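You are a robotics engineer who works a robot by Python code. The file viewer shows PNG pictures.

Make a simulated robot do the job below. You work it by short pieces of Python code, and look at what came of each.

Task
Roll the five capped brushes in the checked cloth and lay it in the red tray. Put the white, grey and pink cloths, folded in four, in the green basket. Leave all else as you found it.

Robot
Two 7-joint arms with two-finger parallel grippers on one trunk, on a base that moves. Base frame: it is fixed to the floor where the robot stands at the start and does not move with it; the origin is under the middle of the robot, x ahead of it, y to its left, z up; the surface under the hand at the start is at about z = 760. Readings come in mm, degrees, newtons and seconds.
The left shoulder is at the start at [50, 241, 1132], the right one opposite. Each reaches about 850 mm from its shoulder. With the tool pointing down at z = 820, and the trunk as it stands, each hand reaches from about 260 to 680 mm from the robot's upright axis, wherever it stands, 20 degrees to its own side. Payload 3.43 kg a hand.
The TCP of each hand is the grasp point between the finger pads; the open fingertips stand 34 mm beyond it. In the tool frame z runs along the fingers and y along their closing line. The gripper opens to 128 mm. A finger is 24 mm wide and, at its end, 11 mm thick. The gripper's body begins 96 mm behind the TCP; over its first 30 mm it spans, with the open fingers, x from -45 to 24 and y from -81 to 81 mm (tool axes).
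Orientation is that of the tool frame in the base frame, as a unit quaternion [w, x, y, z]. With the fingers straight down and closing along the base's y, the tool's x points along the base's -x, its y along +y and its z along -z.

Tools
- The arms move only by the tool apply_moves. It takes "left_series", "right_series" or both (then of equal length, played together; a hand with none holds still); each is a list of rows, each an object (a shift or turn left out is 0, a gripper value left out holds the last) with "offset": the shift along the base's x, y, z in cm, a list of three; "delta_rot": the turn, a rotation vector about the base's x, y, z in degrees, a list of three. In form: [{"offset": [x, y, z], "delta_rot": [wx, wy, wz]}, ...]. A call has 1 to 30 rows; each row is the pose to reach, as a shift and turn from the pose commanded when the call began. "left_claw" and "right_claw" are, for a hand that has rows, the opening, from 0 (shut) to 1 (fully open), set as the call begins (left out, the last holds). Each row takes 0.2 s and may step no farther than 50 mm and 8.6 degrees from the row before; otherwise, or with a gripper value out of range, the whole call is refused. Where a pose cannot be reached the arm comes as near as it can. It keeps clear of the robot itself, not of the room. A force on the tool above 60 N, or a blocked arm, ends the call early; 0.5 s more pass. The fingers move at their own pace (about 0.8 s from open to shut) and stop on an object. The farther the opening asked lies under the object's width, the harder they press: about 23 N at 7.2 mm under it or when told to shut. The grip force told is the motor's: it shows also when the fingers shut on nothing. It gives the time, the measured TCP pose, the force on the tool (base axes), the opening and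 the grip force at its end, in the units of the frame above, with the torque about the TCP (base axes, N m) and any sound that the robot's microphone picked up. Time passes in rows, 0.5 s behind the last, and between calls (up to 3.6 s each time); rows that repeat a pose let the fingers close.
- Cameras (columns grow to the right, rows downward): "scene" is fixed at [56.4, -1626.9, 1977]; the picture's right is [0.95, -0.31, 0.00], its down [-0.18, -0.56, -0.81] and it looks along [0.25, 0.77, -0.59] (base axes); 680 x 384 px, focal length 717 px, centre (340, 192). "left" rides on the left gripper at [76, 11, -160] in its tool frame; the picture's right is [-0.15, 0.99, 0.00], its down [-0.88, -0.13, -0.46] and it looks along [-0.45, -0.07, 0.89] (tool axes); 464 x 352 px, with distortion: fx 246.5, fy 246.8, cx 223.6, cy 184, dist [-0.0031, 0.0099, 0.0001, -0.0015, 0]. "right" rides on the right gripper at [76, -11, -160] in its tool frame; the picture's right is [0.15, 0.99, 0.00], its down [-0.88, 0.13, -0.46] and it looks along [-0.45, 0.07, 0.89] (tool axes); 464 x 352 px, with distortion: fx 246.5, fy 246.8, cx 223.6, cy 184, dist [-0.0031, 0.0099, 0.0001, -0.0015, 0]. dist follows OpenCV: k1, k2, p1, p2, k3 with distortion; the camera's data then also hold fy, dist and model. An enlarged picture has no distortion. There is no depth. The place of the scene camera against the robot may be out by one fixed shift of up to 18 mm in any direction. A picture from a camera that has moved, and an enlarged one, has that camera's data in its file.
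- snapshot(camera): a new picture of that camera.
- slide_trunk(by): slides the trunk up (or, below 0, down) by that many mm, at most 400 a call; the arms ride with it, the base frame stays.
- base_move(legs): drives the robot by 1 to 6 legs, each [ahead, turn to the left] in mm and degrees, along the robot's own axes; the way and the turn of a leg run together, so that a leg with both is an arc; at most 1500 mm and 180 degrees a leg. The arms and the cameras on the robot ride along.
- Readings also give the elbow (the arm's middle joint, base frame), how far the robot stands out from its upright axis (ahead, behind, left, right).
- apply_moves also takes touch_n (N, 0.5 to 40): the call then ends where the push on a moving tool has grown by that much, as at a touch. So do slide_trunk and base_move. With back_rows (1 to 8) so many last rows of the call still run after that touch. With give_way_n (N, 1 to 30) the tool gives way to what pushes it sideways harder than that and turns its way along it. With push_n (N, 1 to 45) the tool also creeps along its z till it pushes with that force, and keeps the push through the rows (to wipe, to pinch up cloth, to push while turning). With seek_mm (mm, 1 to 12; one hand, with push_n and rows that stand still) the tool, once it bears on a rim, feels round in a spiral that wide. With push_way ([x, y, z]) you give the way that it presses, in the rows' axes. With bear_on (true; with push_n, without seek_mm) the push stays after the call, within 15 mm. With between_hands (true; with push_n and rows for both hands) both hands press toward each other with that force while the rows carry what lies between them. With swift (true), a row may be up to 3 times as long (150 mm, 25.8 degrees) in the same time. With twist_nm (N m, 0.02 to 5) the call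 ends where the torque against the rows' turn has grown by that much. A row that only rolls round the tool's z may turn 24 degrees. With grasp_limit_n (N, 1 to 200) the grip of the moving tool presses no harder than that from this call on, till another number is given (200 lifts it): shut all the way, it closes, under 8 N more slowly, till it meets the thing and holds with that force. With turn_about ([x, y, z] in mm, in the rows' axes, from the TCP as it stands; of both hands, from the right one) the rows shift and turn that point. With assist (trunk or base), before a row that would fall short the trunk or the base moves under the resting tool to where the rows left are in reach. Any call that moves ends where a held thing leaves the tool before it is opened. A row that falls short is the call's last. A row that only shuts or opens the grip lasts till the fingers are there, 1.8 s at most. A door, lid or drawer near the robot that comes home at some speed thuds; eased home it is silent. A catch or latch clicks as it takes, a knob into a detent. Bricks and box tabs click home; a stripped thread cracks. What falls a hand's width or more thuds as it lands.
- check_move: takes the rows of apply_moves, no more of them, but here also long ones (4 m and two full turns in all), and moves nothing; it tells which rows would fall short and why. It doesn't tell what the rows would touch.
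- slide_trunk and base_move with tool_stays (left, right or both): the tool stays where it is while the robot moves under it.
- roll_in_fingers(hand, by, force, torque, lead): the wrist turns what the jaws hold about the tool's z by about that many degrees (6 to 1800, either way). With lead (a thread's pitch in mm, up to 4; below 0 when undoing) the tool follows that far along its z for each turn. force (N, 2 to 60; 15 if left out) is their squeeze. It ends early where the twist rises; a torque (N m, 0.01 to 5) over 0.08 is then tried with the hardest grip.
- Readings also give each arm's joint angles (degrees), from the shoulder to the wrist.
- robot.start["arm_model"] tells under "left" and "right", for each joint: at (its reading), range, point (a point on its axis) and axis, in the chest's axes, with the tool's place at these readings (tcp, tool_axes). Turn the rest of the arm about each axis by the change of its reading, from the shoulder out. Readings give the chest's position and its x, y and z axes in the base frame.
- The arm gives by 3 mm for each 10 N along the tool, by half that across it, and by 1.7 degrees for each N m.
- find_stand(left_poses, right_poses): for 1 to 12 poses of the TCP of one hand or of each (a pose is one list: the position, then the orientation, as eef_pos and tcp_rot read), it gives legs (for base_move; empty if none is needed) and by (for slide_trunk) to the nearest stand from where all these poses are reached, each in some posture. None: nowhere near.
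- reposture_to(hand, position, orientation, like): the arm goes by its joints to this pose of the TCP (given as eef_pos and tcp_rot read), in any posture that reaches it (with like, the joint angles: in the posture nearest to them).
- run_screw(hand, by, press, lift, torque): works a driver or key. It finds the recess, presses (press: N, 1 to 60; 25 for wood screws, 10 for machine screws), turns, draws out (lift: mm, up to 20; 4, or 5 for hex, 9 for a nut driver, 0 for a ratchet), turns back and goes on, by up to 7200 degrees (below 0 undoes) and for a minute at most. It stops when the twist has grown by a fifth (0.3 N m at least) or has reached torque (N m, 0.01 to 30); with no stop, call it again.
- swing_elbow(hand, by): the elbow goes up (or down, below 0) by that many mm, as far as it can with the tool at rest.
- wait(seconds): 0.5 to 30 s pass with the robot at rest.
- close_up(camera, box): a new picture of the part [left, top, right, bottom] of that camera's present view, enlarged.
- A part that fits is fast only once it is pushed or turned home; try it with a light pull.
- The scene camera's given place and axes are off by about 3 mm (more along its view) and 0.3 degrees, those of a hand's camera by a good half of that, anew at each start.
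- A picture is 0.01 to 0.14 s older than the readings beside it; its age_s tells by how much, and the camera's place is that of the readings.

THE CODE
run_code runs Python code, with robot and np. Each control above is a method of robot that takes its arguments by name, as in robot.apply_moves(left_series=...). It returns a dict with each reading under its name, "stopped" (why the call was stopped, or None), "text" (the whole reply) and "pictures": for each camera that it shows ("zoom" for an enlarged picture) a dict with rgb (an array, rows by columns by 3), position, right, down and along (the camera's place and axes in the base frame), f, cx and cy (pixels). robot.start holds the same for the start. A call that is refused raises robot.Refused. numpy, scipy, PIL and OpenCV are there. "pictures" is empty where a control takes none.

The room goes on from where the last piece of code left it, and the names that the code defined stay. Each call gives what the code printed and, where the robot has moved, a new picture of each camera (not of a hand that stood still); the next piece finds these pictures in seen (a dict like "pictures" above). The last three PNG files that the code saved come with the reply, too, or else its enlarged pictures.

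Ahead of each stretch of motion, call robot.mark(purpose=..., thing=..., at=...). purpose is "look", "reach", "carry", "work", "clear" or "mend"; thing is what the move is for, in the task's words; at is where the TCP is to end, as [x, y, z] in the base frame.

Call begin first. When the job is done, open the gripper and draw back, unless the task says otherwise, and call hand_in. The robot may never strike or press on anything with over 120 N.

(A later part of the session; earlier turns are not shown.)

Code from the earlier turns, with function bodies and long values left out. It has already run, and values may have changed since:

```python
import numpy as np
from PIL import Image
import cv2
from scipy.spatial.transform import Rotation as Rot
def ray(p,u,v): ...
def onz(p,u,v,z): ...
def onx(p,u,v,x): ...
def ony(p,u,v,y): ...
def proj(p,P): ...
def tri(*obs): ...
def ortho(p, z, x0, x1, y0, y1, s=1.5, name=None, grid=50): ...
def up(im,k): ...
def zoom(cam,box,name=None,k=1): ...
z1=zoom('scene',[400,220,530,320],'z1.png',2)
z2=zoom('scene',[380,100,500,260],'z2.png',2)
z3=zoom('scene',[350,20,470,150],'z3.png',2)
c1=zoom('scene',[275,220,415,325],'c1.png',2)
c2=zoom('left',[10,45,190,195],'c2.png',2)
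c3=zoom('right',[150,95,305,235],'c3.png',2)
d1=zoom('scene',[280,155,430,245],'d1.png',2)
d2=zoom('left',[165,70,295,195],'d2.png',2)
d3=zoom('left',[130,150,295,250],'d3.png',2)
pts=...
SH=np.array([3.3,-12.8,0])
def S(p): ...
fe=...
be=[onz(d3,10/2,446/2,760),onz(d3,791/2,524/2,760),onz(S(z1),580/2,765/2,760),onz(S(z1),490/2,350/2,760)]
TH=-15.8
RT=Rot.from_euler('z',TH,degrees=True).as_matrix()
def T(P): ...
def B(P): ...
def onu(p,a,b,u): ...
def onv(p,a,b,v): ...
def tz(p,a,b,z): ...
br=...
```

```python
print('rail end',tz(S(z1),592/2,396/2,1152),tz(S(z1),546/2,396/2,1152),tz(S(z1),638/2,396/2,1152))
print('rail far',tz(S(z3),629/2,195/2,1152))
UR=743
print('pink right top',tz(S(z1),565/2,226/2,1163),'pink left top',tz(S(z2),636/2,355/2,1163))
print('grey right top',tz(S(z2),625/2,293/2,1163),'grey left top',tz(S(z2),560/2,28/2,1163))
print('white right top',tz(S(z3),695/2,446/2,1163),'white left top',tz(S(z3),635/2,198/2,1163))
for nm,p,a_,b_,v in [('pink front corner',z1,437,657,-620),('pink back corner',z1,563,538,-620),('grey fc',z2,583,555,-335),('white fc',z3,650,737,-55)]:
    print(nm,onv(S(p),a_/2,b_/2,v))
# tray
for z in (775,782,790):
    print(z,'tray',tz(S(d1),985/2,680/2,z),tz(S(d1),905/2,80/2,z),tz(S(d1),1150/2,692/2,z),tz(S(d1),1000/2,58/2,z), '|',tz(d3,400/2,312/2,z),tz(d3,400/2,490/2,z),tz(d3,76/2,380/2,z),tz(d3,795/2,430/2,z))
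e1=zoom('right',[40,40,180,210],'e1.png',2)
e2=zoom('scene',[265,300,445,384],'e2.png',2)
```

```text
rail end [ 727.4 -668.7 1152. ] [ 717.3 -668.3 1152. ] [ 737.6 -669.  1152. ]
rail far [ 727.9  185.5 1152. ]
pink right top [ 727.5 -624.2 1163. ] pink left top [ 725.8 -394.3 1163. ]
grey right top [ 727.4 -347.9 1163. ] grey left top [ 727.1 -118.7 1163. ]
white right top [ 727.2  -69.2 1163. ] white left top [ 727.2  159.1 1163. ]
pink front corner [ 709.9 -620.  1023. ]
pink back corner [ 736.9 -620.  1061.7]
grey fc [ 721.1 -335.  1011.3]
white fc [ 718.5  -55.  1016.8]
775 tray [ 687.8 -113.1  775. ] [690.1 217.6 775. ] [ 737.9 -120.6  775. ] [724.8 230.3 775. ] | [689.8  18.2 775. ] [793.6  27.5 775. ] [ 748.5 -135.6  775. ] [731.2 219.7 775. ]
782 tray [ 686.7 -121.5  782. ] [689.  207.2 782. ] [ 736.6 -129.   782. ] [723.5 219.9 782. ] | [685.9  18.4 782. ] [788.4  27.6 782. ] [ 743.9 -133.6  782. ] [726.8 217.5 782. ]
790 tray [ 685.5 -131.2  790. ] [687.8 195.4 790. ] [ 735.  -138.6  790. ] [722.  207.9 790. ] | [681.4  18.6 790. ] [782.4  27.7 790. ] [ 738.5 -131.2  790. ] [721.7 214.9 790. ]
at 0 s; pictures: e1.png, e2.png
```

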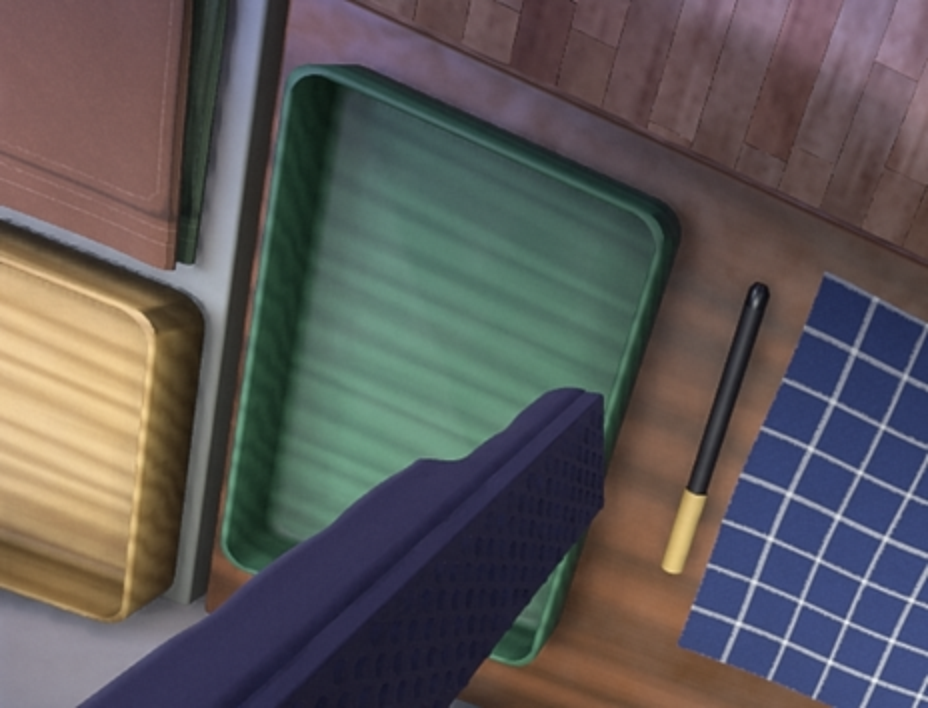

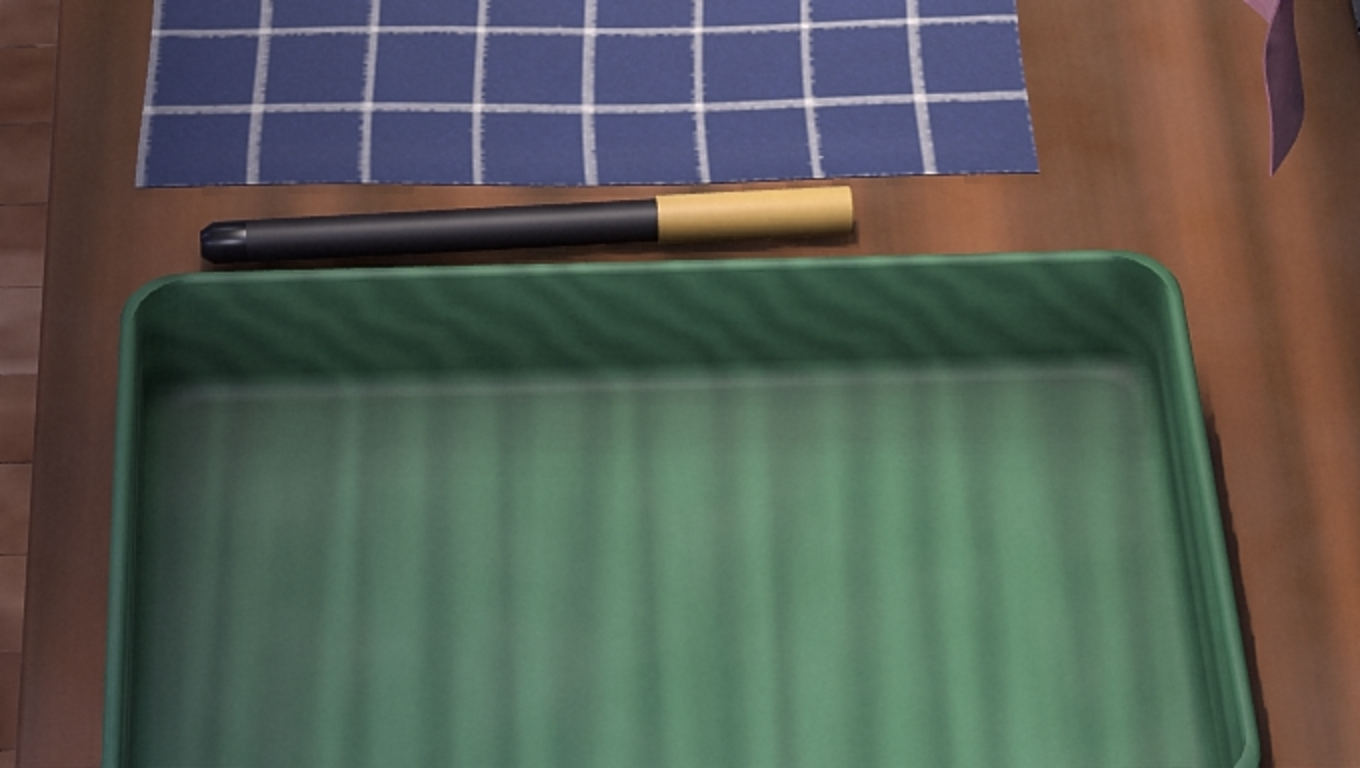

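```python
for z in (795,805,815):
    print(z,'scene',tz(S(e2),650/2,262/2,z),tz(S(e2),115/2,500/2,z),tz(S(e2),1215/2,480/2,z),'| right',tz(e1,637/2,335/2,z),tz(e1,480/2,138/2,z),tz(e1,255/2,320/2,z),tz(e1,250/2,572/2,z),tz(e1,500/2,660/2,z))
print(T(robot.start['left_eef_pos']),T(robot.start['right_eef_pos']))
print(robot.start['stands out'])
s2=zoom('scene',[0,130,300,384],'s2.png',2)
```

```text
795 scene [ 568.4 -424.4  795. ] [ 411.8 -511.7  795. ] [ 725.9 -515.2  795. ] | right [ 483.5 -436.8  795. ] [ 417.9 -542.4  795. ] [ 564.6 -637.1  795. ] [ 730.1 -617.9  795. ] [ 729.2 -457.1  795. ]
805 scene [ 567.9 -434.   805. ] [ 412.5 -520.6  805. ] [ 724.  -524.1  805. ] | right [ 480.3 -435.1  805. ] [ 415.8 -539.   805. ] [ 560.  -632.1  805. ] [ 722.8 -613.2  805. ] [ 721.9 -455.1  805. ]
815 scene [ 567.3 -443.6  815. ] [ 413.3 -529.5  815. ] [ 722.1 -532.9  815. ] | right [ 477.1 -433.5  815. ] [ 413.7 -535.5  815. ] [ 555.5 -627.1  815. ] [ 715.4 -608.5  815. ] [ 714.6 -453.1  815. ]
[ 438.5   44.3 1193.7] [ 362.  -307.  1230.6]
[480.0, 280.0, 300.0, 520.0]
at 0 s; pictures: s2.png
```

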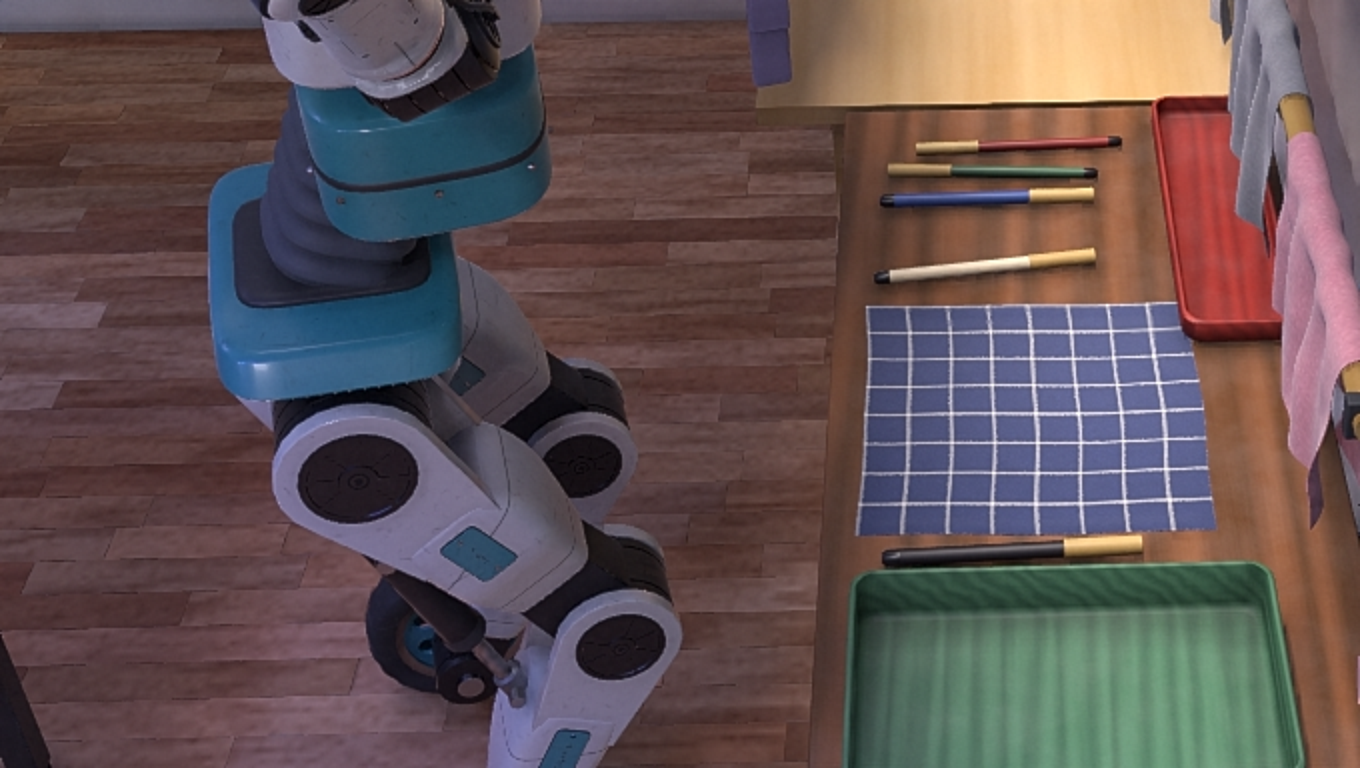

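```python
AM=robot.start['arm_model']
def fk(h,q,full=False):
    m=AM[h]; R=np.eye(3); t=np.zeros(3); pts=[];axs=[]
    for i in range(7):
        a=np.array(m['axis'][i],float);a/=np.linalg.norm(a);p=np.array(m['point'][i],float)
        pts.append(R@p+t);axs.append(R@a)
        Ri=Rot.from_rotvec(a*np.radians(q[i]-m['at'][i])).as_matrix()
        t=R@(p-Ri@p)+t; R=R@Ri
    P=R@np.array(m['tcp'])+t; Q=R@np.array(m['tool_axes']).T
    return (P,Q,np.array(pts),np.array(axs)) if full else (P,Q)
def ik(h,P,Q,q0,w=0.02,it=60):
    rg=np.array(AM[h]['range']); q=np.array(q0,float); mid=rg.mean(1); half=(rg[:,1]-rg[:,0])/2
    for _ in range(it):
        p,Rr,pts,axs=fk(h,q,True)
        e=np.r_[(P-p)/300,Rot.from_matrix(Q@Rr.T).as_rotvec()]
        J=np.vstack([np.cross(axs,p-pts).T/300,axs.T])
        Ji=J.T@np.linalg.inv(J@J.T+1e-3*np.eye(6))
        g=-((q-mid)/half)**5*w*10
        dq=Ji@e+(np.eye(7)-Ji@J)@g
        dq*=min(1,0.3/max(1e-9,np.abs(dq).max()))
        q=np.clip(q+np.degrees(dq),rg[:,0],rg[:,1])
    p,Rr,pts,axs=fk(h,q,True)
    return q,np.linalg.norm(P-p),np.degrees(Rot.from_matrix(Q@Rr.T).magnitude()),pts[3]
def Rz(a): return Rot.from_euler('z',a,degrees=True).as_matrix()
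def Ry(a): return Rot.from_euler('y',a,degrees=True).as_matrix()
def Rx(a): return Rot.from_euler('x',a,degrees=True).as_matrix()
DOWN=np.diag([-1.,1,-1])
def ori(yaw=0,pitch=0,roll=0):
    # table frame: down tool, turned by yaw about z, then leaned (pitch>0: fingers point toward wall; roll>0: fingers point to +v)
    return Rx(roll)@Ry(-pitch)@Rz(yaw)@DOWN
rng=np.random.default_rng(0)
def sols(h,Pt,Qt,base=(70,-215,0),n=25,cz=1132):
    Rb=Rz(base[2]); P=Rb.T@(np.array(Pt,float)-[base[0],base[1],cz]); Q=Rb.T@Qt
    rg=np.array(AM[h]['range']); out=[]
    for k in range(n):
        q,e1_,e2_,el=ik(h,P,Q,rng.uniform(rg[:,0],rg[:,1]),it=80)
        if e1_<2 and e2_<1 and not any(np.abs(q-o[0]).max()<25 for o in out): out.append((q,el))
    return out
for h in('left','right'):
    print(h,fk(h,np.zeros(7),True)[:3])
for h,Pt,Qt in [('left',(522,76,790),ori(0)),('left',(522,76,790),ori(180)),('left',(500,-212,790),ori(-90)),('left',(500,-212,790),ori(90)),('right',(533,-380,790),ori(0)),('right',(533,-380,790),ori(180)),('right',(500,-212,790),ori(90)),('right',(500,-212,790),ori(-90))]:
    print(h,Pt,Qt[:,0])
    for q,el in sols(h,Pt,Qt,n=14): print('   ',q.round(0),el.round(0))
```

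```text
left (array([  49.8,  241.3, -846. ]), array([[-1.,  0., -0.],
       [ 0.,  1.,  0.],
       [ 0.,  0., -1.]]), array([[  50. ,  176.7,    0. ],
       [  50. ,  241.1,    0. ],
       [  50. ,  241.1,  -93. ],
       [  69.9,  241.2, -310. ],
       [  49.9,  241.2, -406. ],
       [  49.8,  241.2, -610. ],
       [  49.8,  241.3, -665. ]]))
right (array([  50. , -241.3, -846. ]), array([[-1., -0.,  0.],
       [-0.,  1.,  0.],
       [-0.,  0., -1.]]), array([[  50. , -176.8,    0. ],
       [  50. , -241.2,    0. ],
       [  50. , -241.2,  -93. ],
       [  70. , -241.3, -309.9],
       [  50. , -241.2, -405.9],
       [  50. , -241.2, -610. ],
       [  50. , -241.3, -665. ]]))
left (522, 76, 790) [-1.  0.  0.]
    [  76.   56.  -91.  101. -100.   79. -134.] [233. 488. -45.]
    [-64. 139.  32. 101. 106. -48.  44.] [275. 435.  90.]
left (522, 76, 790) [ 1. -0.  0.]
    [  92.   55. -112.  101.  -93.   70.   47.] [245. 483.  -2.]
    [  73.   56.  -88.  101.   79.  -81. -135.] [231. 488. -53.]
    [-63. 141.  30. 101. -72.  46.  43.] [278. 429.  96.]
left (500, -212, 790) [-0.  1.  0.]
    [  73.   13.  -88.   90. -107.   88.  167.] [343. 291. -90.]
    [ 80.  13. -97.  90.  80. -81. -11.] [352. 289. -56.]
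left (500, -212, 790) [-0. -1.  0.]
    [ 79.  13. -96.  90.  79. -82. 168.] [351. 289. -59.]
    [  84.   12. -101.   90.  -96.   77.  -11.] [355. 286. -38.]
    [  46.    4.  -54.   90.   41. -112.  151.] [ 282.  244. -207.]
right (533, -380, 790) [-1.  0.  0.]
    [ 75.  38. -90.  97.  77. -83.  61.] [ 300. -414.  -65.]
    [  82.   37.  -99.   97.  -98.   77. -118.] [ 306. -412.  -37.]
right (533, -380, 790) [ 1. -0.  0.]
    [ 81.  37. -97.  97. -99.  78.  61.] [ 305. -413.  -42.]
    [  79.   37.  -95.   97.   80.  -80. -119.] [ 303. -414.  -51.]
right (500, -212, 790) [-0. -1.  0.]
    [ 62.  10. -74.  89.  62. -98. -17.] [ 325. -277. -141.]
    [  76.   12.  -92.   89. -104.   85.  168.] [ 348. -285.  -77.]
right (500, -212, 790) [-0.  1.  0.]
    [  84.   11. -101.   89.  -96.   77.  -11.] [ 356. -280.  -38.]
    [  53.    7.  -63.   89.   51. -107.  157.] [ 302. -259. -180.]
at 0 s; pictures: none, as the robot has not moved
```

```python
ST=dict(robot.start)
def upd(r):
    for k,v in r.items():
        if k not in('pictures',): ST[k]=v
    return r
def pose(h):
    w,x,y,z=ST[h+'_tcp_rot']; return T(ST[h+'_eef_pos']), RT.T@Rot.from_quat([x,y,z,w]).as_matrix()
def show(r=None):
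    if r is not None: print('t',r.get('time'),'stopped:',r.get('stopped'))
    for h in('left','right'):
        p,Q=pose(h); print(h,p,'z',np.round(Q[:,2],2).tolist(),'x',np.round(Q[:,0],2).tolist(),'gap',ST[h+'_finger_gap'],'grip',ST[h+'_gripper_force'],'F',T(ST[h+'_force']),'q',np.round(ST[h+'_joint angles']).astype(int).tolist())
def mark(purpose,thing,at): robot.mark(purpose=purpose,thing=thing,at=[float(round(x,1)) for x in B(at)])
tgt=B((100,-215,0)); ang=np.degrees(np.arctan2(tgt[1],tgt[0])); dist=np.hypot(*tgt[:2])
print(ang,dist)
mark('reach','capped brushes',(535,-250,1194))
r=upd(robot.base_move(legs=[[0,float(ang)],[float(dist),0],[0,float(TH-ang)]]))
print(r['text']); show(r)
x,y,hd=ST['robot x, y, heading']; print(T((x,y,0)),hd-TH)
```

```text
-80.85609473657541 237.1181140275875
time: 8.0
left_eef_pos: [427.6, -423.1, 1193.6]
left_tcp_rot: [0.0, 0.15, 0.989, -0.001]
left_force: [-0.4, 0.0, 1.1]
left_moment: [-0.04, -0.13, -0.03]
left_finger_gap: 128.1
left_gripper_force: 0.1
left_joint angles: [134.9, -12.4, -106.4, 44.3, -41.1, 104.6, -123.2]
left_elbow: [337.0, -151.0, 1339.0]
right_eef_pos: [171.2, -675.1, 1230.6]
right_tcp_rot: [-0.001, 0.15, 0.989, 0.002]
right_force: [0.6, 0.4, 0.1]
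right_moment: [0.06, -0.08, 0.07]
right_finger_gap: 128.1
right_gripper_force: 0.0
right_joint angles: [19.2, 135.3, 11.5, 99.1, -38.3, 110.1, -164.5]
right_elbow: [-104.0, -654.0, 1349.0]
trunk travel left (down, up): [-303.0, 98.0]
robot x, y, heading: [37.7, -219.5, -17.3]
stands out: [480.0, 280.0, 300.0, 520.0]
chest position: [36.7, -220.4, 1132.2]
chest axes: [[0.9542, -0.299, 0.0001], [0.299, 0.9542, 0.0001], [-0.0002, -0.0001, 1.0]]
t 8.0 stopped: None
left [ 526.6 -290.7 1193.6] z [0.0, -0.0, -1.0] x [-1.0, 0.03, -0.0] gap 128.1 grip 0.1 F [-0.4 -0.1  1.1] q [135, -12, -106, 44, -41, 105, -123]
right [ 348.5 -603.  1230.6] z [-0.0, 0.0, -1.0] x [-1.0, 0.03, 0.0] gap 128.1 grip 0.0 F [0.5 0.5 0.1] q [19, 135, 12, 99, -38, 110, -164]
[  96.  -200.9    0. ] -1.5
at 8 s; pictures: scene, right, left
```

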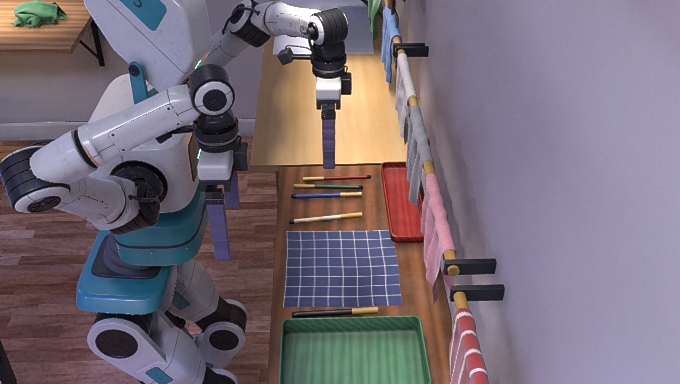

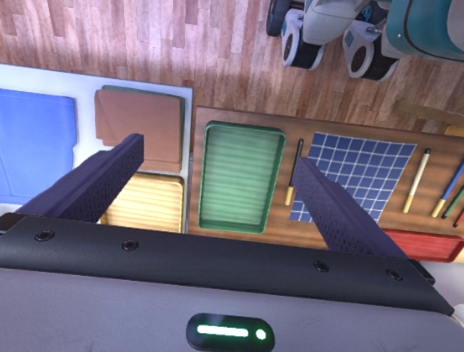

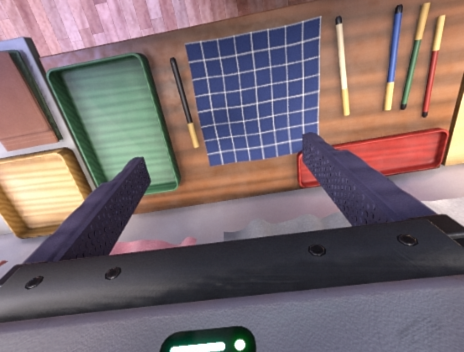

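```python
P1=dict(seen)
def top(p,z,u0,u1,v0,v1,s=1.5,name=None,grid=50):
    xs=u1-(np.arange(int((u1-u0)*s))+.5)/s; ys=v1-(np.arange(int((v1-v0)*s))+.5)/s
    X,Y=np.meshgrid(xs,ys,indexing='ij')
    uv=proj(p,B(np.c_[X.ravel(),Y.ravel(),np.full(X.size,z)])).reshape(X.shape+(2,)).astype(np.float32)
    im=cv2.remap(np.ascontiguousarray(p['rgb']),uv[...,0]-0.5,uv[...,1]-0.5,cv2.INTER_CUBIC)
    if grid:
        ov=im.copy()
        for x in np.arange(np.ceil(u0/grid)*grid,u1,grid):
            r=int(round((u1-x)*s)); cv2.line(ov,(0,r),(im.shape[1],r),(255,255,0),1)
            for I in(im,ov): cv2.putText(I,str(int(x)),(2,r-2),0,0.4,(255,255,0),1)
        for y in np.arange(np.ceil(v0/grid)*grid,v1,grid):
            c=int(round((v1-y)*s)); cv2.line(ov,(c,0),(c,im.shape[0]),(255,255,0),1)
            for I in(im,ov): cv2.putText(I,str(int(y)),(c+2,12),0,0.4,(255,255,0),1)
        im=cv2.addWeighted(im,0.7,ov,0.3,0)
    if name: Image.fromarray(im).save(name)
    return im
f1=zoom('left',[95,170,375,300],'f1.png',3)
f2=zoom('left',[160,0,460,200],'f2.png',2)
f3=zoom('scene',[190,90,370,270],'f3.png',2)
print(proj(f2,B([(413.3,-352.3,761),(412.1,-72.3,761),(691.5,-352.5,761),(419,-41,767),(421.5,74.5,767),(655.7,165.5,767)]))*2)
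for h in('left','right'):
    p,Q=pose(h); print(proj(S(f3),B([p+Q@[sx*12,sy*64,34] for sx in(-1,1) for sy in(-1,1)]))*2)
```

```text
[[ 76.2 139.9]
 [497.2  52.3]
 [156.4 514.9]
 [550.1  53.5]
 [737.3  20.4]
 [817.1 366.3]]
[[917.4 324.9]
 [916.3 184.5]
 [867.  325.1]
 [869.2 184.8]]
[[479.1 709.3]
 [512.9 506.1]
 [416.7 709.6]
 [455.6 506.3]]
at 8 s; pictures: f1.png, f2.png, f3.png
```

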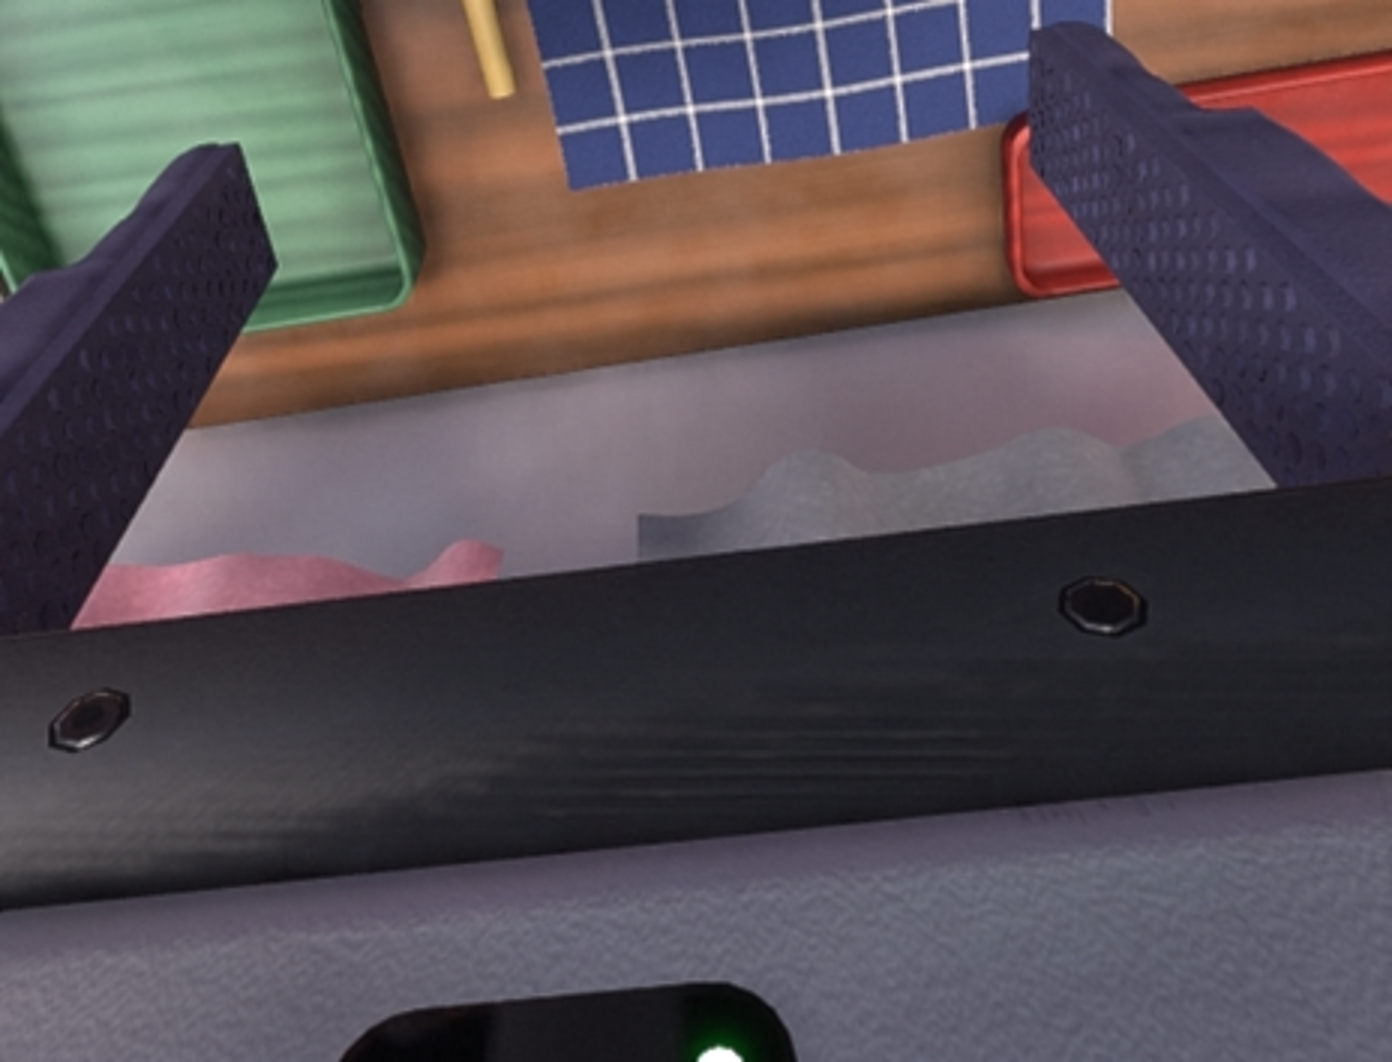

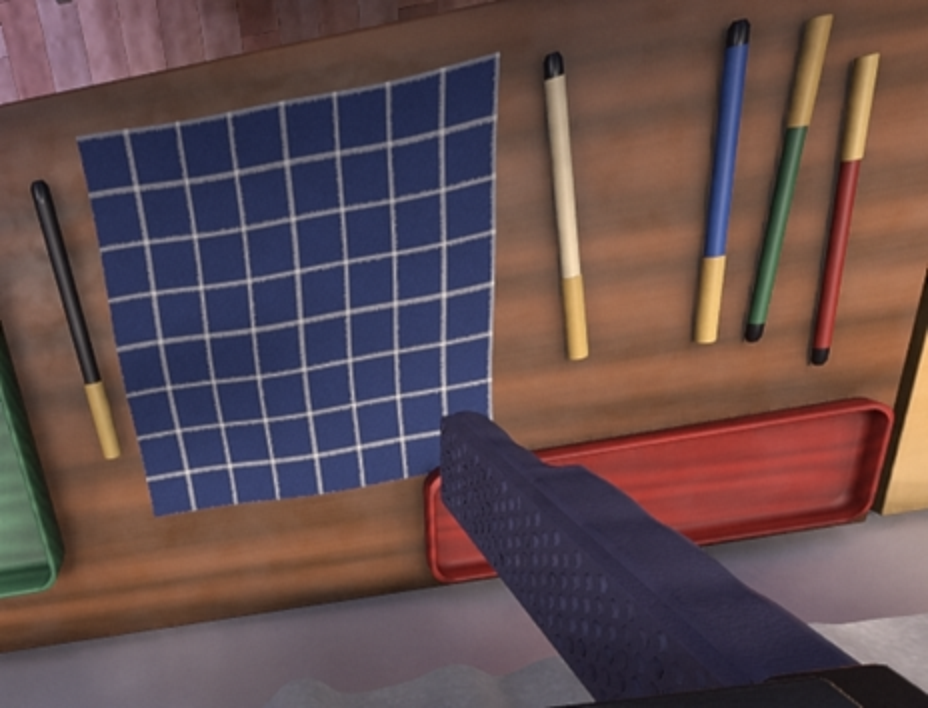

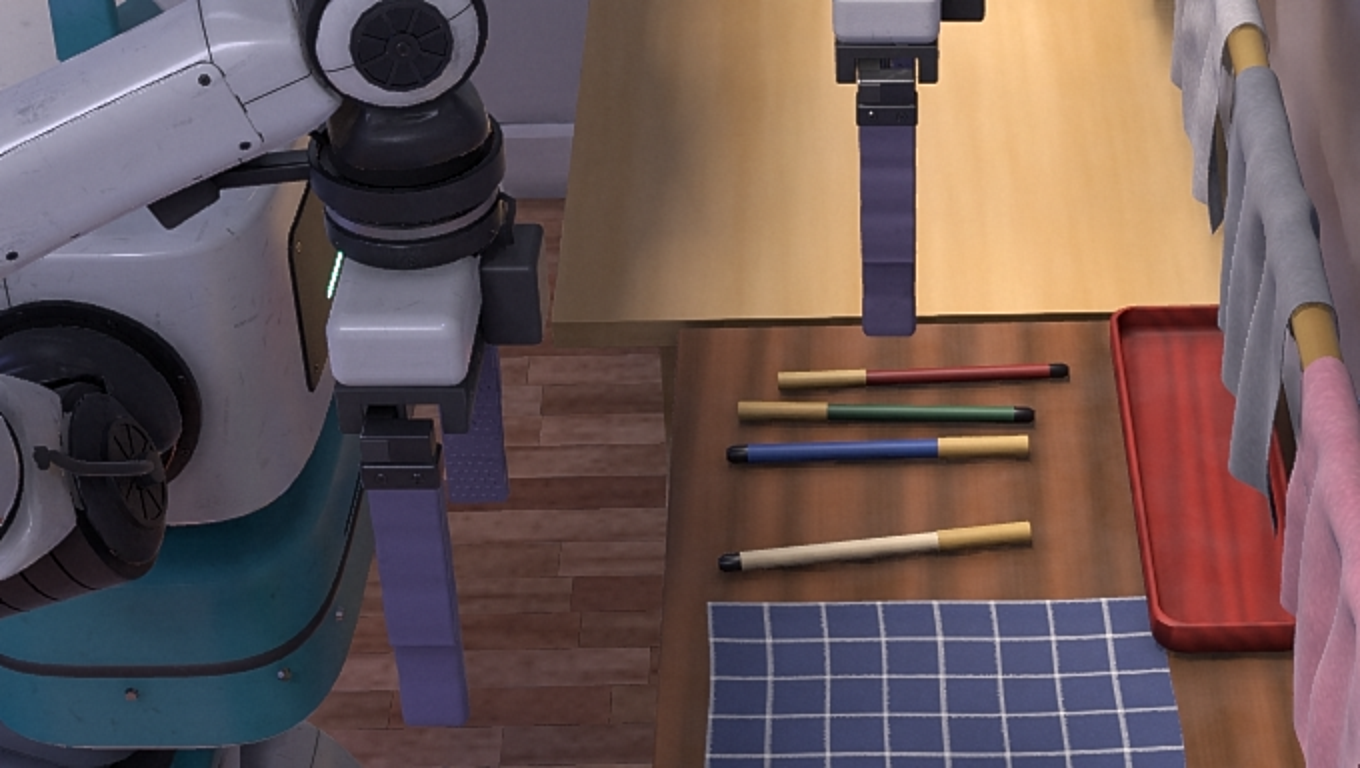

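```python
from scipy.spatial.transform import Slerp
def dense(wps,rad=40):
    P=np.array([w[0] for w in wps],float); sl=Slerp(np.arange(len(wps)),Rot.from_matrix(np.array([w[1] for w in wps])))
    X=np.c_[P,np.arange(len(wps))]; out=[X[0]]
    def line(a,b): 
        for t in np.linspace(0,1,30)[1:]: out.append(a+(b-a)*t)
    for i in range(1,len(X)-1):
        la=np.linalg.norm(P[i]-P[i-1]); lb=np.linalg.norm(P[i+1]-P[i])
        fa=min(0.5 if i>1 else 0.8,rad/max(la,1e-6)); fb=min(0.5 if i<len(X)-2 else 0.8,rad/max(lb,1e-6))
        a=X[i]+(X[i-1]-X[i])*fa; b=X[i]+(X[i+1]-X[i])*fb
        line(out[-1].copy(),a)
        for t in np.linspace(0,1,20)[1:]: out.append((1-t)**2*a+2*t*(1-t)*X[i]+t*t*b)
    line(out[-1].copy(),X[-1]); out=np.array(out)
    return out[:,:3],np.clip(out[:,3],0,len(wps)-1),sl
def plan(h,wps,step=45,rstep=8,rad=40,start=None):
    wps=[start or pose(h)]+[(np.array(p,float),Q) for p,Q in wps]
    P,t,sl=dense(wps,rad); Rr=sl(t)
    ds=np.maximum(np.linalg.norm(np.diff(P,axis=0),axis=1)/step,np.degrees((Rr[1:]*Rr[:-1].inv()).magnitude())/rstep)+1e-9
    return dict(P=P,t=t,sl=sl,s=np.r_[0,np.cumsum(ds)],p0=wps[0][0],Q0=wps[0][1])
def prof(n):
    w=np.ones(n)
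    if n>=3: w[0]=0.55; w[-1]=0.45
    if n>=6: w[-2]=0.8
    return np.cumsum(w)/w.sum(),w.sum()
def mkrows(pl,n):
    f,_=prof(n); rows=[]
    for s in f*pl['s'][-1]:
        p=np.array([np.interp(s,pl['s'],pl['P'][:,k]) for k in range(3)]); Q=pl['sl'](np.interp(s,pl['s'],pl['t'])).as_matrix()
        rows.append({'offset':(B(p-pl['p0'])/10).tolist(),'delta_rot':B(Rot.from_matrix(Q@pl['Q0'].T).as_rotvec(degrees=True)).tolist()})
    return rows
def build(L=None,R=None,step=45,rstep=8,rad=40,hold=0,nmin=1):
    pls={h:plan(h,w,step,rstep,rad) for h,w in(('left',L),('right',R)) if w is not None}
    need=max(p['s'][-1] for p in pls.values()); n=nmin
    while prof(n)[1]<need: n+=1
    out={}
    for h,p in pls.items():
        rows=mkrows(p,n); out[h+'_series']=rows+[rows[-1]]*hold
    return out
def chk(L=None,R=None,**k):
    a=build(L,R,**k); print('rows',len(next(iter(a.values())))); r=robot.check_move(**a); print(r['text']); return r
def go(L=None,R=None,lg=None,rg=None,step=45,rstep=8,rad=40,hold=0,nmin=1,quiet=False,**kw):
    a=build(L,R,step,rstep,rad,hold,nmin)
    if lg is not None: a['left_claw']=lg/128
    if rg is not None: a['right_claw']=rg/128
    r=upd(robot.apply_moves(**a,**kw))
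    if not quiet or r['stopped']: show(r)
    for ln in r['text'].split('\n'):
        if not ln.startswith(('time','left_','right_','trunk travel','robot x','stands out','chest')): print('  >',ln)
    return r
def grip(lg=None,rg=None,n=1,quiet=False,**kw):
    a={}
    for h,g in(('left',lg),('right',rg)):
        if g is not None: a[h+'_series']=[{'offset':[0,0,0],'delta_rot':[0,0,0]}]*n; a[h+'_claw']=g/128
    r=upd(robot.apply_moves(**a,**kw))
    if not quiet or r['stopped']: show(r)
    for ln in r['text'].split('\n'):
        if not ln.startswith(('time','left_','right_','trunk travel','robot x','stands out','chest')): print('  >',ln)
    return r
BR={'white':(519,-28,7.4),'black':(533.5,-380.5,2.4),'blue':(522.5,76,1),'green':(528.8,119,-3),'red':(555.4,162,2)}
L=[((519,-28,900),ori(7.4)),((519,-28,815),ori(7.4))]; R=[((533.5,-380.5,900),ori(2.4)),((533.5,-380.5,815),ori(2.4))]
chk(L,R,rad=60)
chk(L+[((519,-28,860),ori(7.4)),((492,-212,800),ori(90))],None)
chk(None,R+[((533,-380,860),ori(2.4)),((522,-212,800),ori(-90))])
```

```text
rows 13
right hand would fall short: row 12, 13 (row 12: joint 1, 2 at its end (1 is at the shoulder); short by 23.0 mm and 0.0 degrees; another posture of the arm reaches the last pose; with assist the robot looks for a place from which the rows are in reach)
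rows 23
every row is in reach
rows 25
right hand would fall short: row 10, 11, 12, 13, 14, 15, 16, 17, 18, 19, 20, 21, 22, 23, 24, 25 (row 10: the arm would meet the other arm; short by 33.0 mm and 0.0 degrees; another posture of the arm reaches the last pose; with assist the robot looks for a place from which the rows are in reach)
at 8 s; pictures: scene
```

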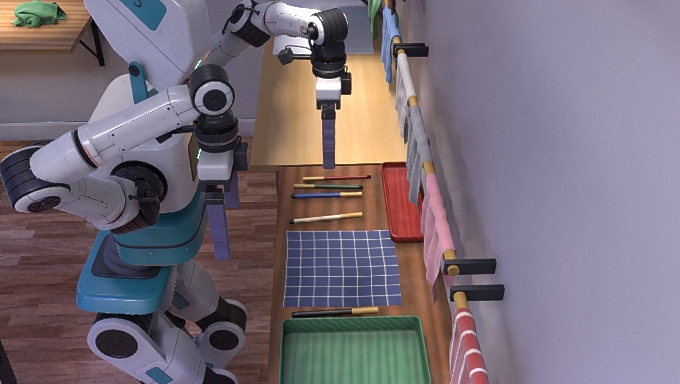

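```python
BASE=(96,-201,-1.5)
def simpath(h,wps,q0,start=None,verbose=True):
    Rb=Rz(BASE[2]); q=np.array(q0,float); cz=ST['chest position'][2]
    prev=start or wps[0]
    for w in wps:
        sl=Slerp([0,1],Rot.from_matrix(np.array([prev[1],w[1]]))); worst=0
        for t in np.linspace(0,1,10):
            p=np.array(prev[0])*(1-t)+np.array(w[0])*t
            q,e1_,e2_,el=ik(h,Rb.T@(p-[BASE[0],BASE[1],cz]),Rb.T@sl(t).as_matrix(),q,it=12); worst=max(worst,e1_,e2_)
        prev=w
        if verbose: print('  ',np.array(w[0]),q.round(0),round(worst,1),el.round(0))
    return q
def side(sg,a=45,pitch=90): # sg=+1 left hand, -1 right hand; fingers lean inward by a
    return Ry(-pitch)@Rx(-sg*a)@DOWN
for h,sg,q0s in(('right',-1,([82,37,-99,97,-98,77,-118],[75,38,-90,97,77,-83,61])),('left',1,([82,37,-99,97,-98,77,-118],))):
  for q0 in q0s:
    print(h,q0)
    for vc in (45,-509):
        simpath(h,[((533,-212+sg*150,800),ori(0)),((600,vc+sg*160,950),side(sg,45,60)),((715,vc+sg*105,1030),side(sg)),((560,-212+sg*110,1050),side(sg,45,45)),((440,-212+sg*110,790),side(sg,45,0))],q0)
```

```text
right [82, 37, -99, 97, -98, 77, -118]
   [ 533 -362  800] [  84.   37. -100.  102.  -98.   78. -115.] 0.0 [ 308. -411.  -32.]
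   [ 600 -115  950] [  56.   26.  -72.  113. -159.   44. -114.] 0.1 [ 292. -359. -155.]
   [ 715  -60 1030] [  48.    4.  -53.   86. -164.   24. -153.] 5.2 [ 290. -249. -197.]
   [ 560 -322 1050] [  82.   68.  -73.  127.  -90.   39. -141.] 4.6 [ 183. -522.  -13.]
   [ 440 -322  790] [  43.   62.  -70.  117.  -83.   48. -144.] 0.0 [ 165. -506. -114.]
   [ 533 -362  800] [  84.   37. -100.  102.  -98.   78. -115.] 0.0 [ 308. -411.  -32.]
   [ 600 -669  950] [  37.   84.  -49.   75.  -17.   58. -172.] 79.5 [  90. -548.  -32.]
   [ 715 -614 1030] [  39.   29.   24.   64.  -88.   82. -172.] 76.3 [ 232. -401. -194.]
   [ 560 -322 1050] [  51.   58.  -37.  127.  -97.   57. -142.] 76.3 [ 196. -498.  -97.]
   [ 440 -322  790] [  37.   61.  -63.  117.  -85.   51. -144.] 0.0 [ 158. -503. -127.]
right [75, 38, -90, 97, 77, -83, 61]
   [ 533 -362  800] [ 79.  37. -93. 103.  79. -82.  65.] 0.0 [ 304. -413.  -51.]
   [ 600 -115  950] [ 56.  26. -73. 113.  21. -44.  66.] 0.0 [ 293. -359. -154.]
   [ 715  -60 1030] [ 57.   9. -65.  86.   0. -23.  52.] 0.0 [ 313. -273. -162.]
   [ 560 -322 1050] [ 69.  66. -58. 127.  87. -45.  39.] 0.0 [ 187. -517.  -42.]
   [ 440 -322  790] [ 37.  61. -62. 118.  95. -51.  36.] 0.0 [ 157. -503. -128.]
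   [ 533 -362  800] [ 79.  37. -93. 103.  79. -82.  65.] 0.0 [ 304. -413.  -51.]
   [ 600 -669  950] [ 31.  82. -41.  73. 159. -60. -69.] 0.1 [  92. -546.  -40.]
   [ 715 -614 1030] [ 37.  35.  16.  64. 102. -76. -69.] 0.2 [ 218. -423. -188.]
   [ 560 -322 1050] [ 42.  49. -24. 127.  78. -67.  36.] 0.0 [ 205. -469. -144.]
   [ 440 -322  790] [ 24.  56. -47. 118.  90. -59.  37.] 0.0 [ 138. -491. -162.]
left [82, 37, -99, 97, -98, 77, -118]
   [533 -62 800] [  83.   38.  -99.  104.  -99.   78. -110.] 0.0 [305. 415. -33.]
   [600 205 950] [  87.   92. -105.   91.  -11.   45. -172.] 82.4 [ 57. 552.  -6.]
   [ 715  150 1030] [  30.   28.   23.   80.  -87.   74. -172.] 99.7 [ 199.  393. -226.]
   [ 560 -102 1050] [  54.   61.  -40.  130. -101.   54. -136.] 68.7 [188. 507. -82.]
   [ 440 -102  790] [  40.   63.  -69.  120.  -88.   45. -139.] 0.0 [ 158.  509. -115.]
   [533 -62 800] [  83.   38.  -99.  104.  -99.   78. -110.] 0.0 [305. 415. -33.]
   [ 600 -349  950] [  61.   19.  -78.  109. -164.   48. -105.] 4.2 [ 313.  322. -143.]
   [ 715 -404 1030] [  46.   -5.  -49.   80. -164.   26. -156.] 23.4 [ 281.  200. -204.]
   [ 560 -102 1050] [  78.   69.  -69.  130.  -97.   41. -133.] 16.9 [179. 523. -20.]
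   [ 440 -102  790] [  45.   64.  -74.  120.  -87.   43. -139.] 0.0 [ 164.  510. -105.]
at 8 s; pictures: none, as the robot has not moved
```

```python
def totab(h,q):
    p,Q,pts,_=fk(h,q,True); Rb=Rz(BASE[2]); o=np.array([BASE[0],BASE[1],ST['chest position'][2]])
    return Rb@p+o,Rb@Q,pts@Rb.T+o
def ikt(h,p,Q,q0):
    Rb=Rz(BASE[2]); return ik(h,Rb.T@(np.array(p,float)-[BASE[0],BASE[1],ST['chest position'][2]]),Rb.T@Q,q0,it=100)
qg,e1_,e2_,el=ikt('right',(520,-390,940),ori(2.4),[92,37,-105,97,-90,85,-118]); print(qg,e1_,el)
q0=np.array(ST['right_joint angles'])
for t in np.linspace(0,1,9):
    p,Q,pts=totab('right',q0*(1-t)+qg*t); print(p,np.round(Q[:,2],1),pts[3],pts[5])
def side(sg,a=45,pitch=90): return Ry(-pitch)@Rx(-sg*a)@Rz(180)@DOWN
for h,sg in(('right',-1),('left',1)):
    for vc in (45,-509):
        simpath(h,[((533,-212+sg*150,800),ori(180)),((600,vc+sg*160,950),side(sg,45,60)),((715,vc+sg*105,1030),side(sg)),((560,-212+sg*110,1050),side(sg,45,45)),((440,-212+sg*110,790),side(sg,45,0))],[82,37,-99,97,-98,77,61])
```

```text
[ 103.7   43.5  -98.7  109.1  -80.4   87.5 -119.3] 0.011937434916318969 [ 282.3 -440.2   53.5]
[ 350.  -601.4 1230.9] [-0.  0. -1.] [  79.1 -657.  1349.4] [ 350.5 -602.3 1466.9]
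[ 352.6 -646.4 1182. ] [ 0.1  0.2 -1. ] [  64.9 -699.4 1291.4] [ 338.9 -684.9 1414.4]
[ 370.3 -660.2 1121.8] [ 0.1  0.3 -0.9] [  73.8 -730.5 1230.7] [ 351.5 -731.6 1346. ]
[ 401.5 -642.2 1063.9] [ 0.1  0.4 -0.9] [ 104.8 -748.8 1176.5] [ 387.2 -737.9 1279.1]
[ 438.2 -597.8 1017.6] [ 0.   0.5 -0.9] [ 153.4 -753.7 1136.9] [ 436.  -705.4 1227.6]
[ 471.1 -537.6  985.7] [-0.1  0.4 -0.9] [ 212.4 -745.  1117.4] [ 483.2 -641.5 1197.2]
[ 494.4 -474.7  965. ] [-0.1  0.4 -0.9] [ 273.2 -723.6 1120.4] [ 515.9 -558.2 1184.7]
[ 508.6 -422.1  950.5] [-0.1  0.2 -1. ] [ 327.  -690.8 1144.6] [ 527.5 -469.7 1180.9]
[ 520. -390.  940.] [ 0.  0. -1.] [ 366.7 -648.5 1185.7] [ 520.1 -390.  1176. ]
   [ 533 -362  800] [ 83.  37. -98. 102. -99.  79.  65.] 0.0 [ 307. -412.  -35.]
   [ 600 -115  950] [  49.   23.  -65.  113. -157.   47.   56.] 0.1 [ 276. -346. -185.]
   [ 715  -60 1030] [  37.   -8.  -35.   86. -153.   30.   -9.] 0.1 [ 247. -189. -235.]
   [ 560 -322 1050] [ 49.  56. -34. 127. -98.  59.  37.] 0.1 [ 197. -493. -106.]
   [ 440 -322  790] [ 36.  61. -62. 117. -86.  51.  36.] 0.0 [ 156. -503. -130.]
   [ 533 -362  800] [ 83.  37. -98. 102. -99.  79.  65.] 0.0 [ 307. -412.  -35.]
   [ 600 -669  950] [ 53.  84. -67.  73. -15.  59. -73.] 0.0 [  95. -548.  -24.]
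   [ 715 -614 1030] [ 50.  64. -46.  64. -16.  53. -93.] 0.0 [ 172. -514.  -86.]
   [ 560 -322 1050] [ 78.  68. -68. 127. -91.  41.  39.] 0.0 [ 184. -520.  -22.]
   [ 440 -322  790] [ 46.  63. -74. 117. -82.  46.  35.] 0.0 [ 169. -508. -107.]
   [533 -62 800] [ 83.  38. -98. 104. -99.  79.  69.] 0.0 [305. 415. -36.]
   [600 205 950] [ 56.  92. -75.  90. -10.  47. -75.] 0.0 [ 62. 552.  -1.]
   [ 715  150 1030] [ 45.  71. -50.  80.  -6.  40. -98.] 0.0 [139. 530. -71.]
   [ 560 -102 1050] [ 78.  69. -69. 130. -97.  41.  47.] 0.0 [179. 523. -20.]
   [ 440 -102  790] [ 45.  64. -74. 120. -87.  43.  41.] 0.0 [ 163.  510. -106.]
   [533 -62 800] [ 83.  38. -98. 104. -99.  79.  69.] 0.0 [305. 415. -36.]
   [ 600 -349  950] [  55.   17.  -72.  109. -164.   49.   68.] 1.2 [ 300.  315. -169.]
   [ 715 -404 1030] [  37.  -15.  -33.   80. -162.   28.   -7.] 12.6 [ 241.  148. -227.]
   [ 560 -102 1050] [  48.   58.  -33.  130. -102.   59.   43.] 0.1 [ 192.  497. -104.]
   [ 440 -102  790] [ 34.  61. -61. 120. -90.  49.  42.] 0.0 [ 149.  505. -130.]
at 8 s; pictures: none, as the robot has not moved
```

```python
def quat(Q):
    x,y,z,w=Rot.from_matrix(RT@Q).as_quat(); return [float(w),float(x),float(y),float(z)]
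mark('reach','white capped brush',(519,-28,815))
go(L=[((519,-28,900),ori(7.4)),((519,-28,815),ori(7.4))],lg=32,rad=60,quiet=True)
mark('reach','black capped brush',(530,-382,920))
qg=ikt('right',(530,-382,920),ori(2.4),[92,37,-105,97,-90,85,-118])[0]
r=upd(robot.reposture_to(hand='right',position=B((530,-382,920)).tolist(),orientation=quat(ori(2.4)),like=qg.tolist())); show(r)
```

```text
> left joints allow a turn about the tool's z of: [60.0, -280.0]
t 14.4 stopped: None
left [518.7 -28.  814.9] z [-0.0, 0.0, -1.0] x [-0.99, -0.13, 0.0] gap 32.3 grip 0.1 F [-0.3 -0.1  0.7] q [105, 39, -125, 110, -87, 63, -104]
right [ 529.9 -381.3  919.7] z [-0.01, -0.0, -1.0] x [-1.0, -0.04, 0.01] gap 128.1 grip 0.0 F [-2.2  0.1  1.5] q [99, 41, -96, 106, -84, 88, -119]
at 14 s; pictures: scene, right, left
```

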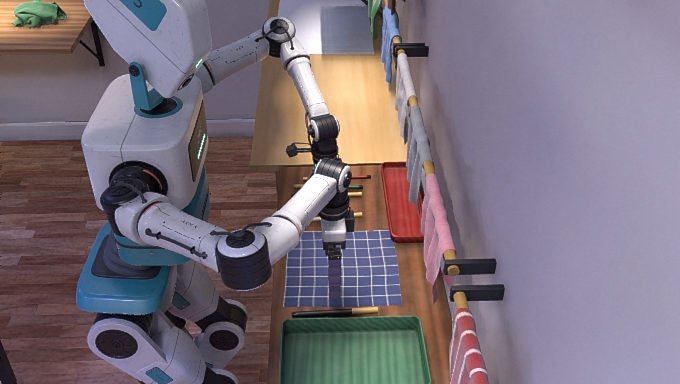

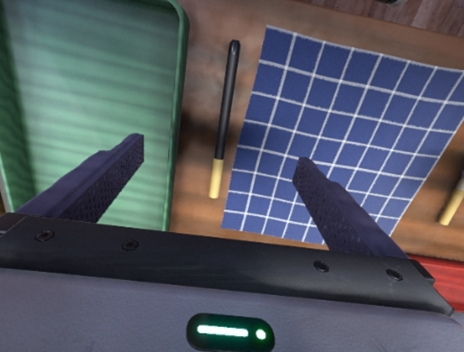

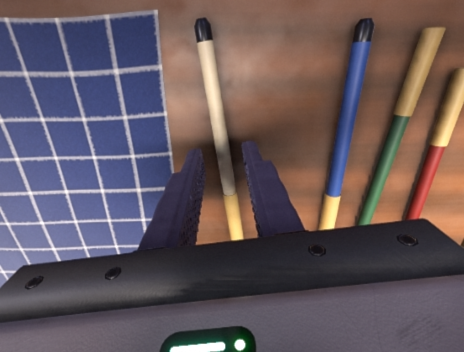

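```python
pl,pr=seen['left'],seen['right']
print(T(tri((pl,157.5,10),(c2,401,71.5),(c3,400.5,138),(f2,249.5,26.5))[0]), T(tri((pl,157.5,10),(f2,249.5,26.5),(S(c1),126,41))[0]))
print(T(tri((pr,266,25),(c2,87,26.5),(S(c1),113,318.5))[0]))
print('white',tz(pl,200.5,18,767),tz(pl,230.5,195,767),'blue',tz(pl,366,18,767),tz(pl,331,196,767),'green',tz(pl,434,28,767),tz(pl,403,116,767))
print('black',tz(pr,235,40,767),tz(pr,215,198,767))
```

```text
[412.2 -71.7 761. ] [412.2 -71.2 760.6]
[ 412.4 -354.4  760.8]
white [417.5 -40.5 767. ] [560.7 -20.8 767. ] blue [420.   76.1 767. ] [564.3  77.1 767. ] green [427.4 125.9 767. ] [488.8 123.6 767. ]
black [ 434.3 -385.3  767. ] [ 636.1 -372.4  767. ]
at 14 s; pictures: none, as the robot has not moved
```

```python
mark('reach','white and black capped brushes',(535,-379,796.5))
go(R=[((535,-379,840),ori(3.3)),((535,-379,796.5),ori(3.3))],L=[((518,-27,796.5),ori(7.6))],rg=30,step=30,quiet=False)
grip(lg=0,rg=0,n=2)
```

```text
t 16.0 stopped: None
left [518.4 -26.9 796.7] z [-0.0, -0.0, -1.0] x [-0.99, -0.13, 0.0] gap 32.3 grip 0.1 F [ 0.2 -0.2  0.2] q [103, 39, -125, 109, -89, 61, -104]
right [ 535.2 -379.5  796.3] z [0.0, 0.0, -1.0] x [-1.0, -0.06, -0.0] gap 30.4 grip 0.0 F [-1.  -1.6  3.1] q [86, 39, -104, 102, -96, 75, -120]
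  > left joints allow a turn about the tool's z of: [60.0, -280.0]
  > right joints allow a turn about the tool's z of: [290.0, -50.0]
t 17.0 stopped: None
left [518.4 -26.9 796.5] z [-0.0, -0.0, -1.0] x [-0.99, -0.13, 0.0] gap 12.5 grip 23.6 F [ 0.1 -0.7  0.1] q [103, 39, -125, 109, -89, 61, -104]
right [ 535.1 -379.3  796.3] z [0.0, 0.0, -1.0] x [-1.0, -0.06, -0.0] gap 14.1 grip 23.4 F [-1.  -1.6  3. ] q [86, 39, -104, 102, -97, 75, -120]
  > left joints allow a turn about the tool's z of: [60.0, -280.0]
  > right joints allow a turn about the tool's z of: [290.0, -50.0]
at 17 s; pictures: scene, right, left
```

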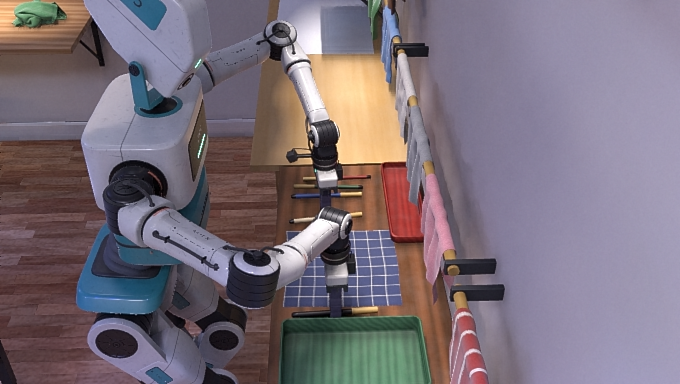

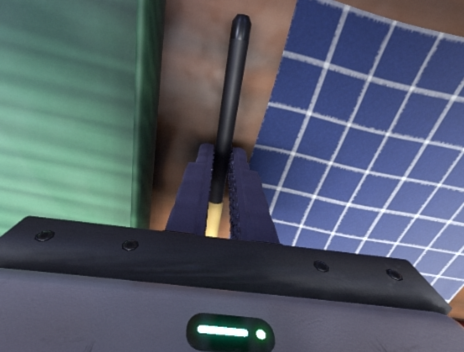

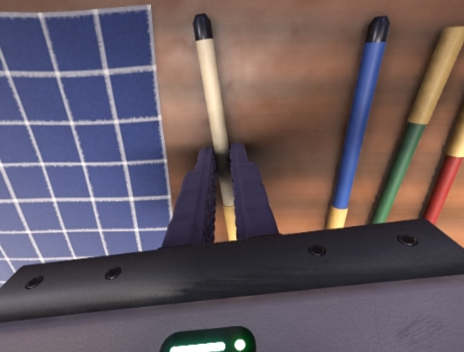

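```python
_go=go
def filt(r):
    for ln in r['text'].split('\n'):
        if not ln.startswith(('time','left_','right_','trunk travel','robot x','stands out','chest','left joints','right joints','at ')): print('  >',ln)
def go(L=None,R=None,lg=None,rg=None,step=45,rstep=8,rad=40,hold=0,nmin=1,quiet=False,check=True,**kw):
    a=build(L,R,step,rstep,rad,hold,nmin)
    if check:
        t=robot.check_move(**a)['text']
        if 'every row is in reach' not in t: raise RuntimeError(t)
    if lg is not None: a['left_claw']=lg/128
    if rg is not None: a['right_claw']=rg/128
    r=upd(robot.apply_moves(**a,**kw))
    if not quiet or r['stopped']: show(r)
    filt(r); return r
def grip(lg=None,rg=None,n=1,quiet=False,**kw):
    a={}
    for h,g in(('left',lg),('right',rg)):
        if g is not None: a[h+'_series']=[{'offset':[0,0,0],'delta_rot':[0,0,0]}]*n; a[h+'_claw']=g/128
    r=upd(robot.apply_moves(**a,**kw))
    if not quiet or r['stopped']: show(r)
    filt(r); return r
VC=-212
mark('carry','black capped brush',(520,VC,798.5))
go(R=[((535,-379,835),ori(0)),((520,VC,835),ori(-90)),((520,VC,798.5),ori(-90))],rad=25)
grip(rg=21)
```

```text
t 20.4 stopped: None
left [518.4 -26.9 796.6] z [-0.0, -0.0, -1.0] x [-0.99, -0.13, 0.0] gap 12.5 grip 23.0 F [-0.9 -0.6  0.6] q [103, 39, -125, 109, -89, 61, -104]
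right [ 520.2 -212.   799.1] z [-0.0, 0.0, -1.0] x [0.0, 1.0, 0.0] gap 14.1 grip 23.0 F [ 0.8 -0.1  3.9] q [84, 12, -100, 91, -96, 78, -11]
t 21.2 stopped: None
left [518.4 -26.8 796.6] z [-0.0, -0.01, -1.0] x [-0.99, -0.13, 0.0] gap 12.5 grip 23.2 F [-0.8 -0.4  0.6] q [103, 39, -125, 109, -89, 61, -104]
right [ 520.  -212.2  799. ] z [-0.0, 0.0, -1.0] x [-0.0, 1.0, 0.0] gap 20.9 grip 0.0 F [ 0.9 -0.   4.1] q [84, 12, -100, 91, -96, 78, -11]
at 21 s; pictures: scene, right
```

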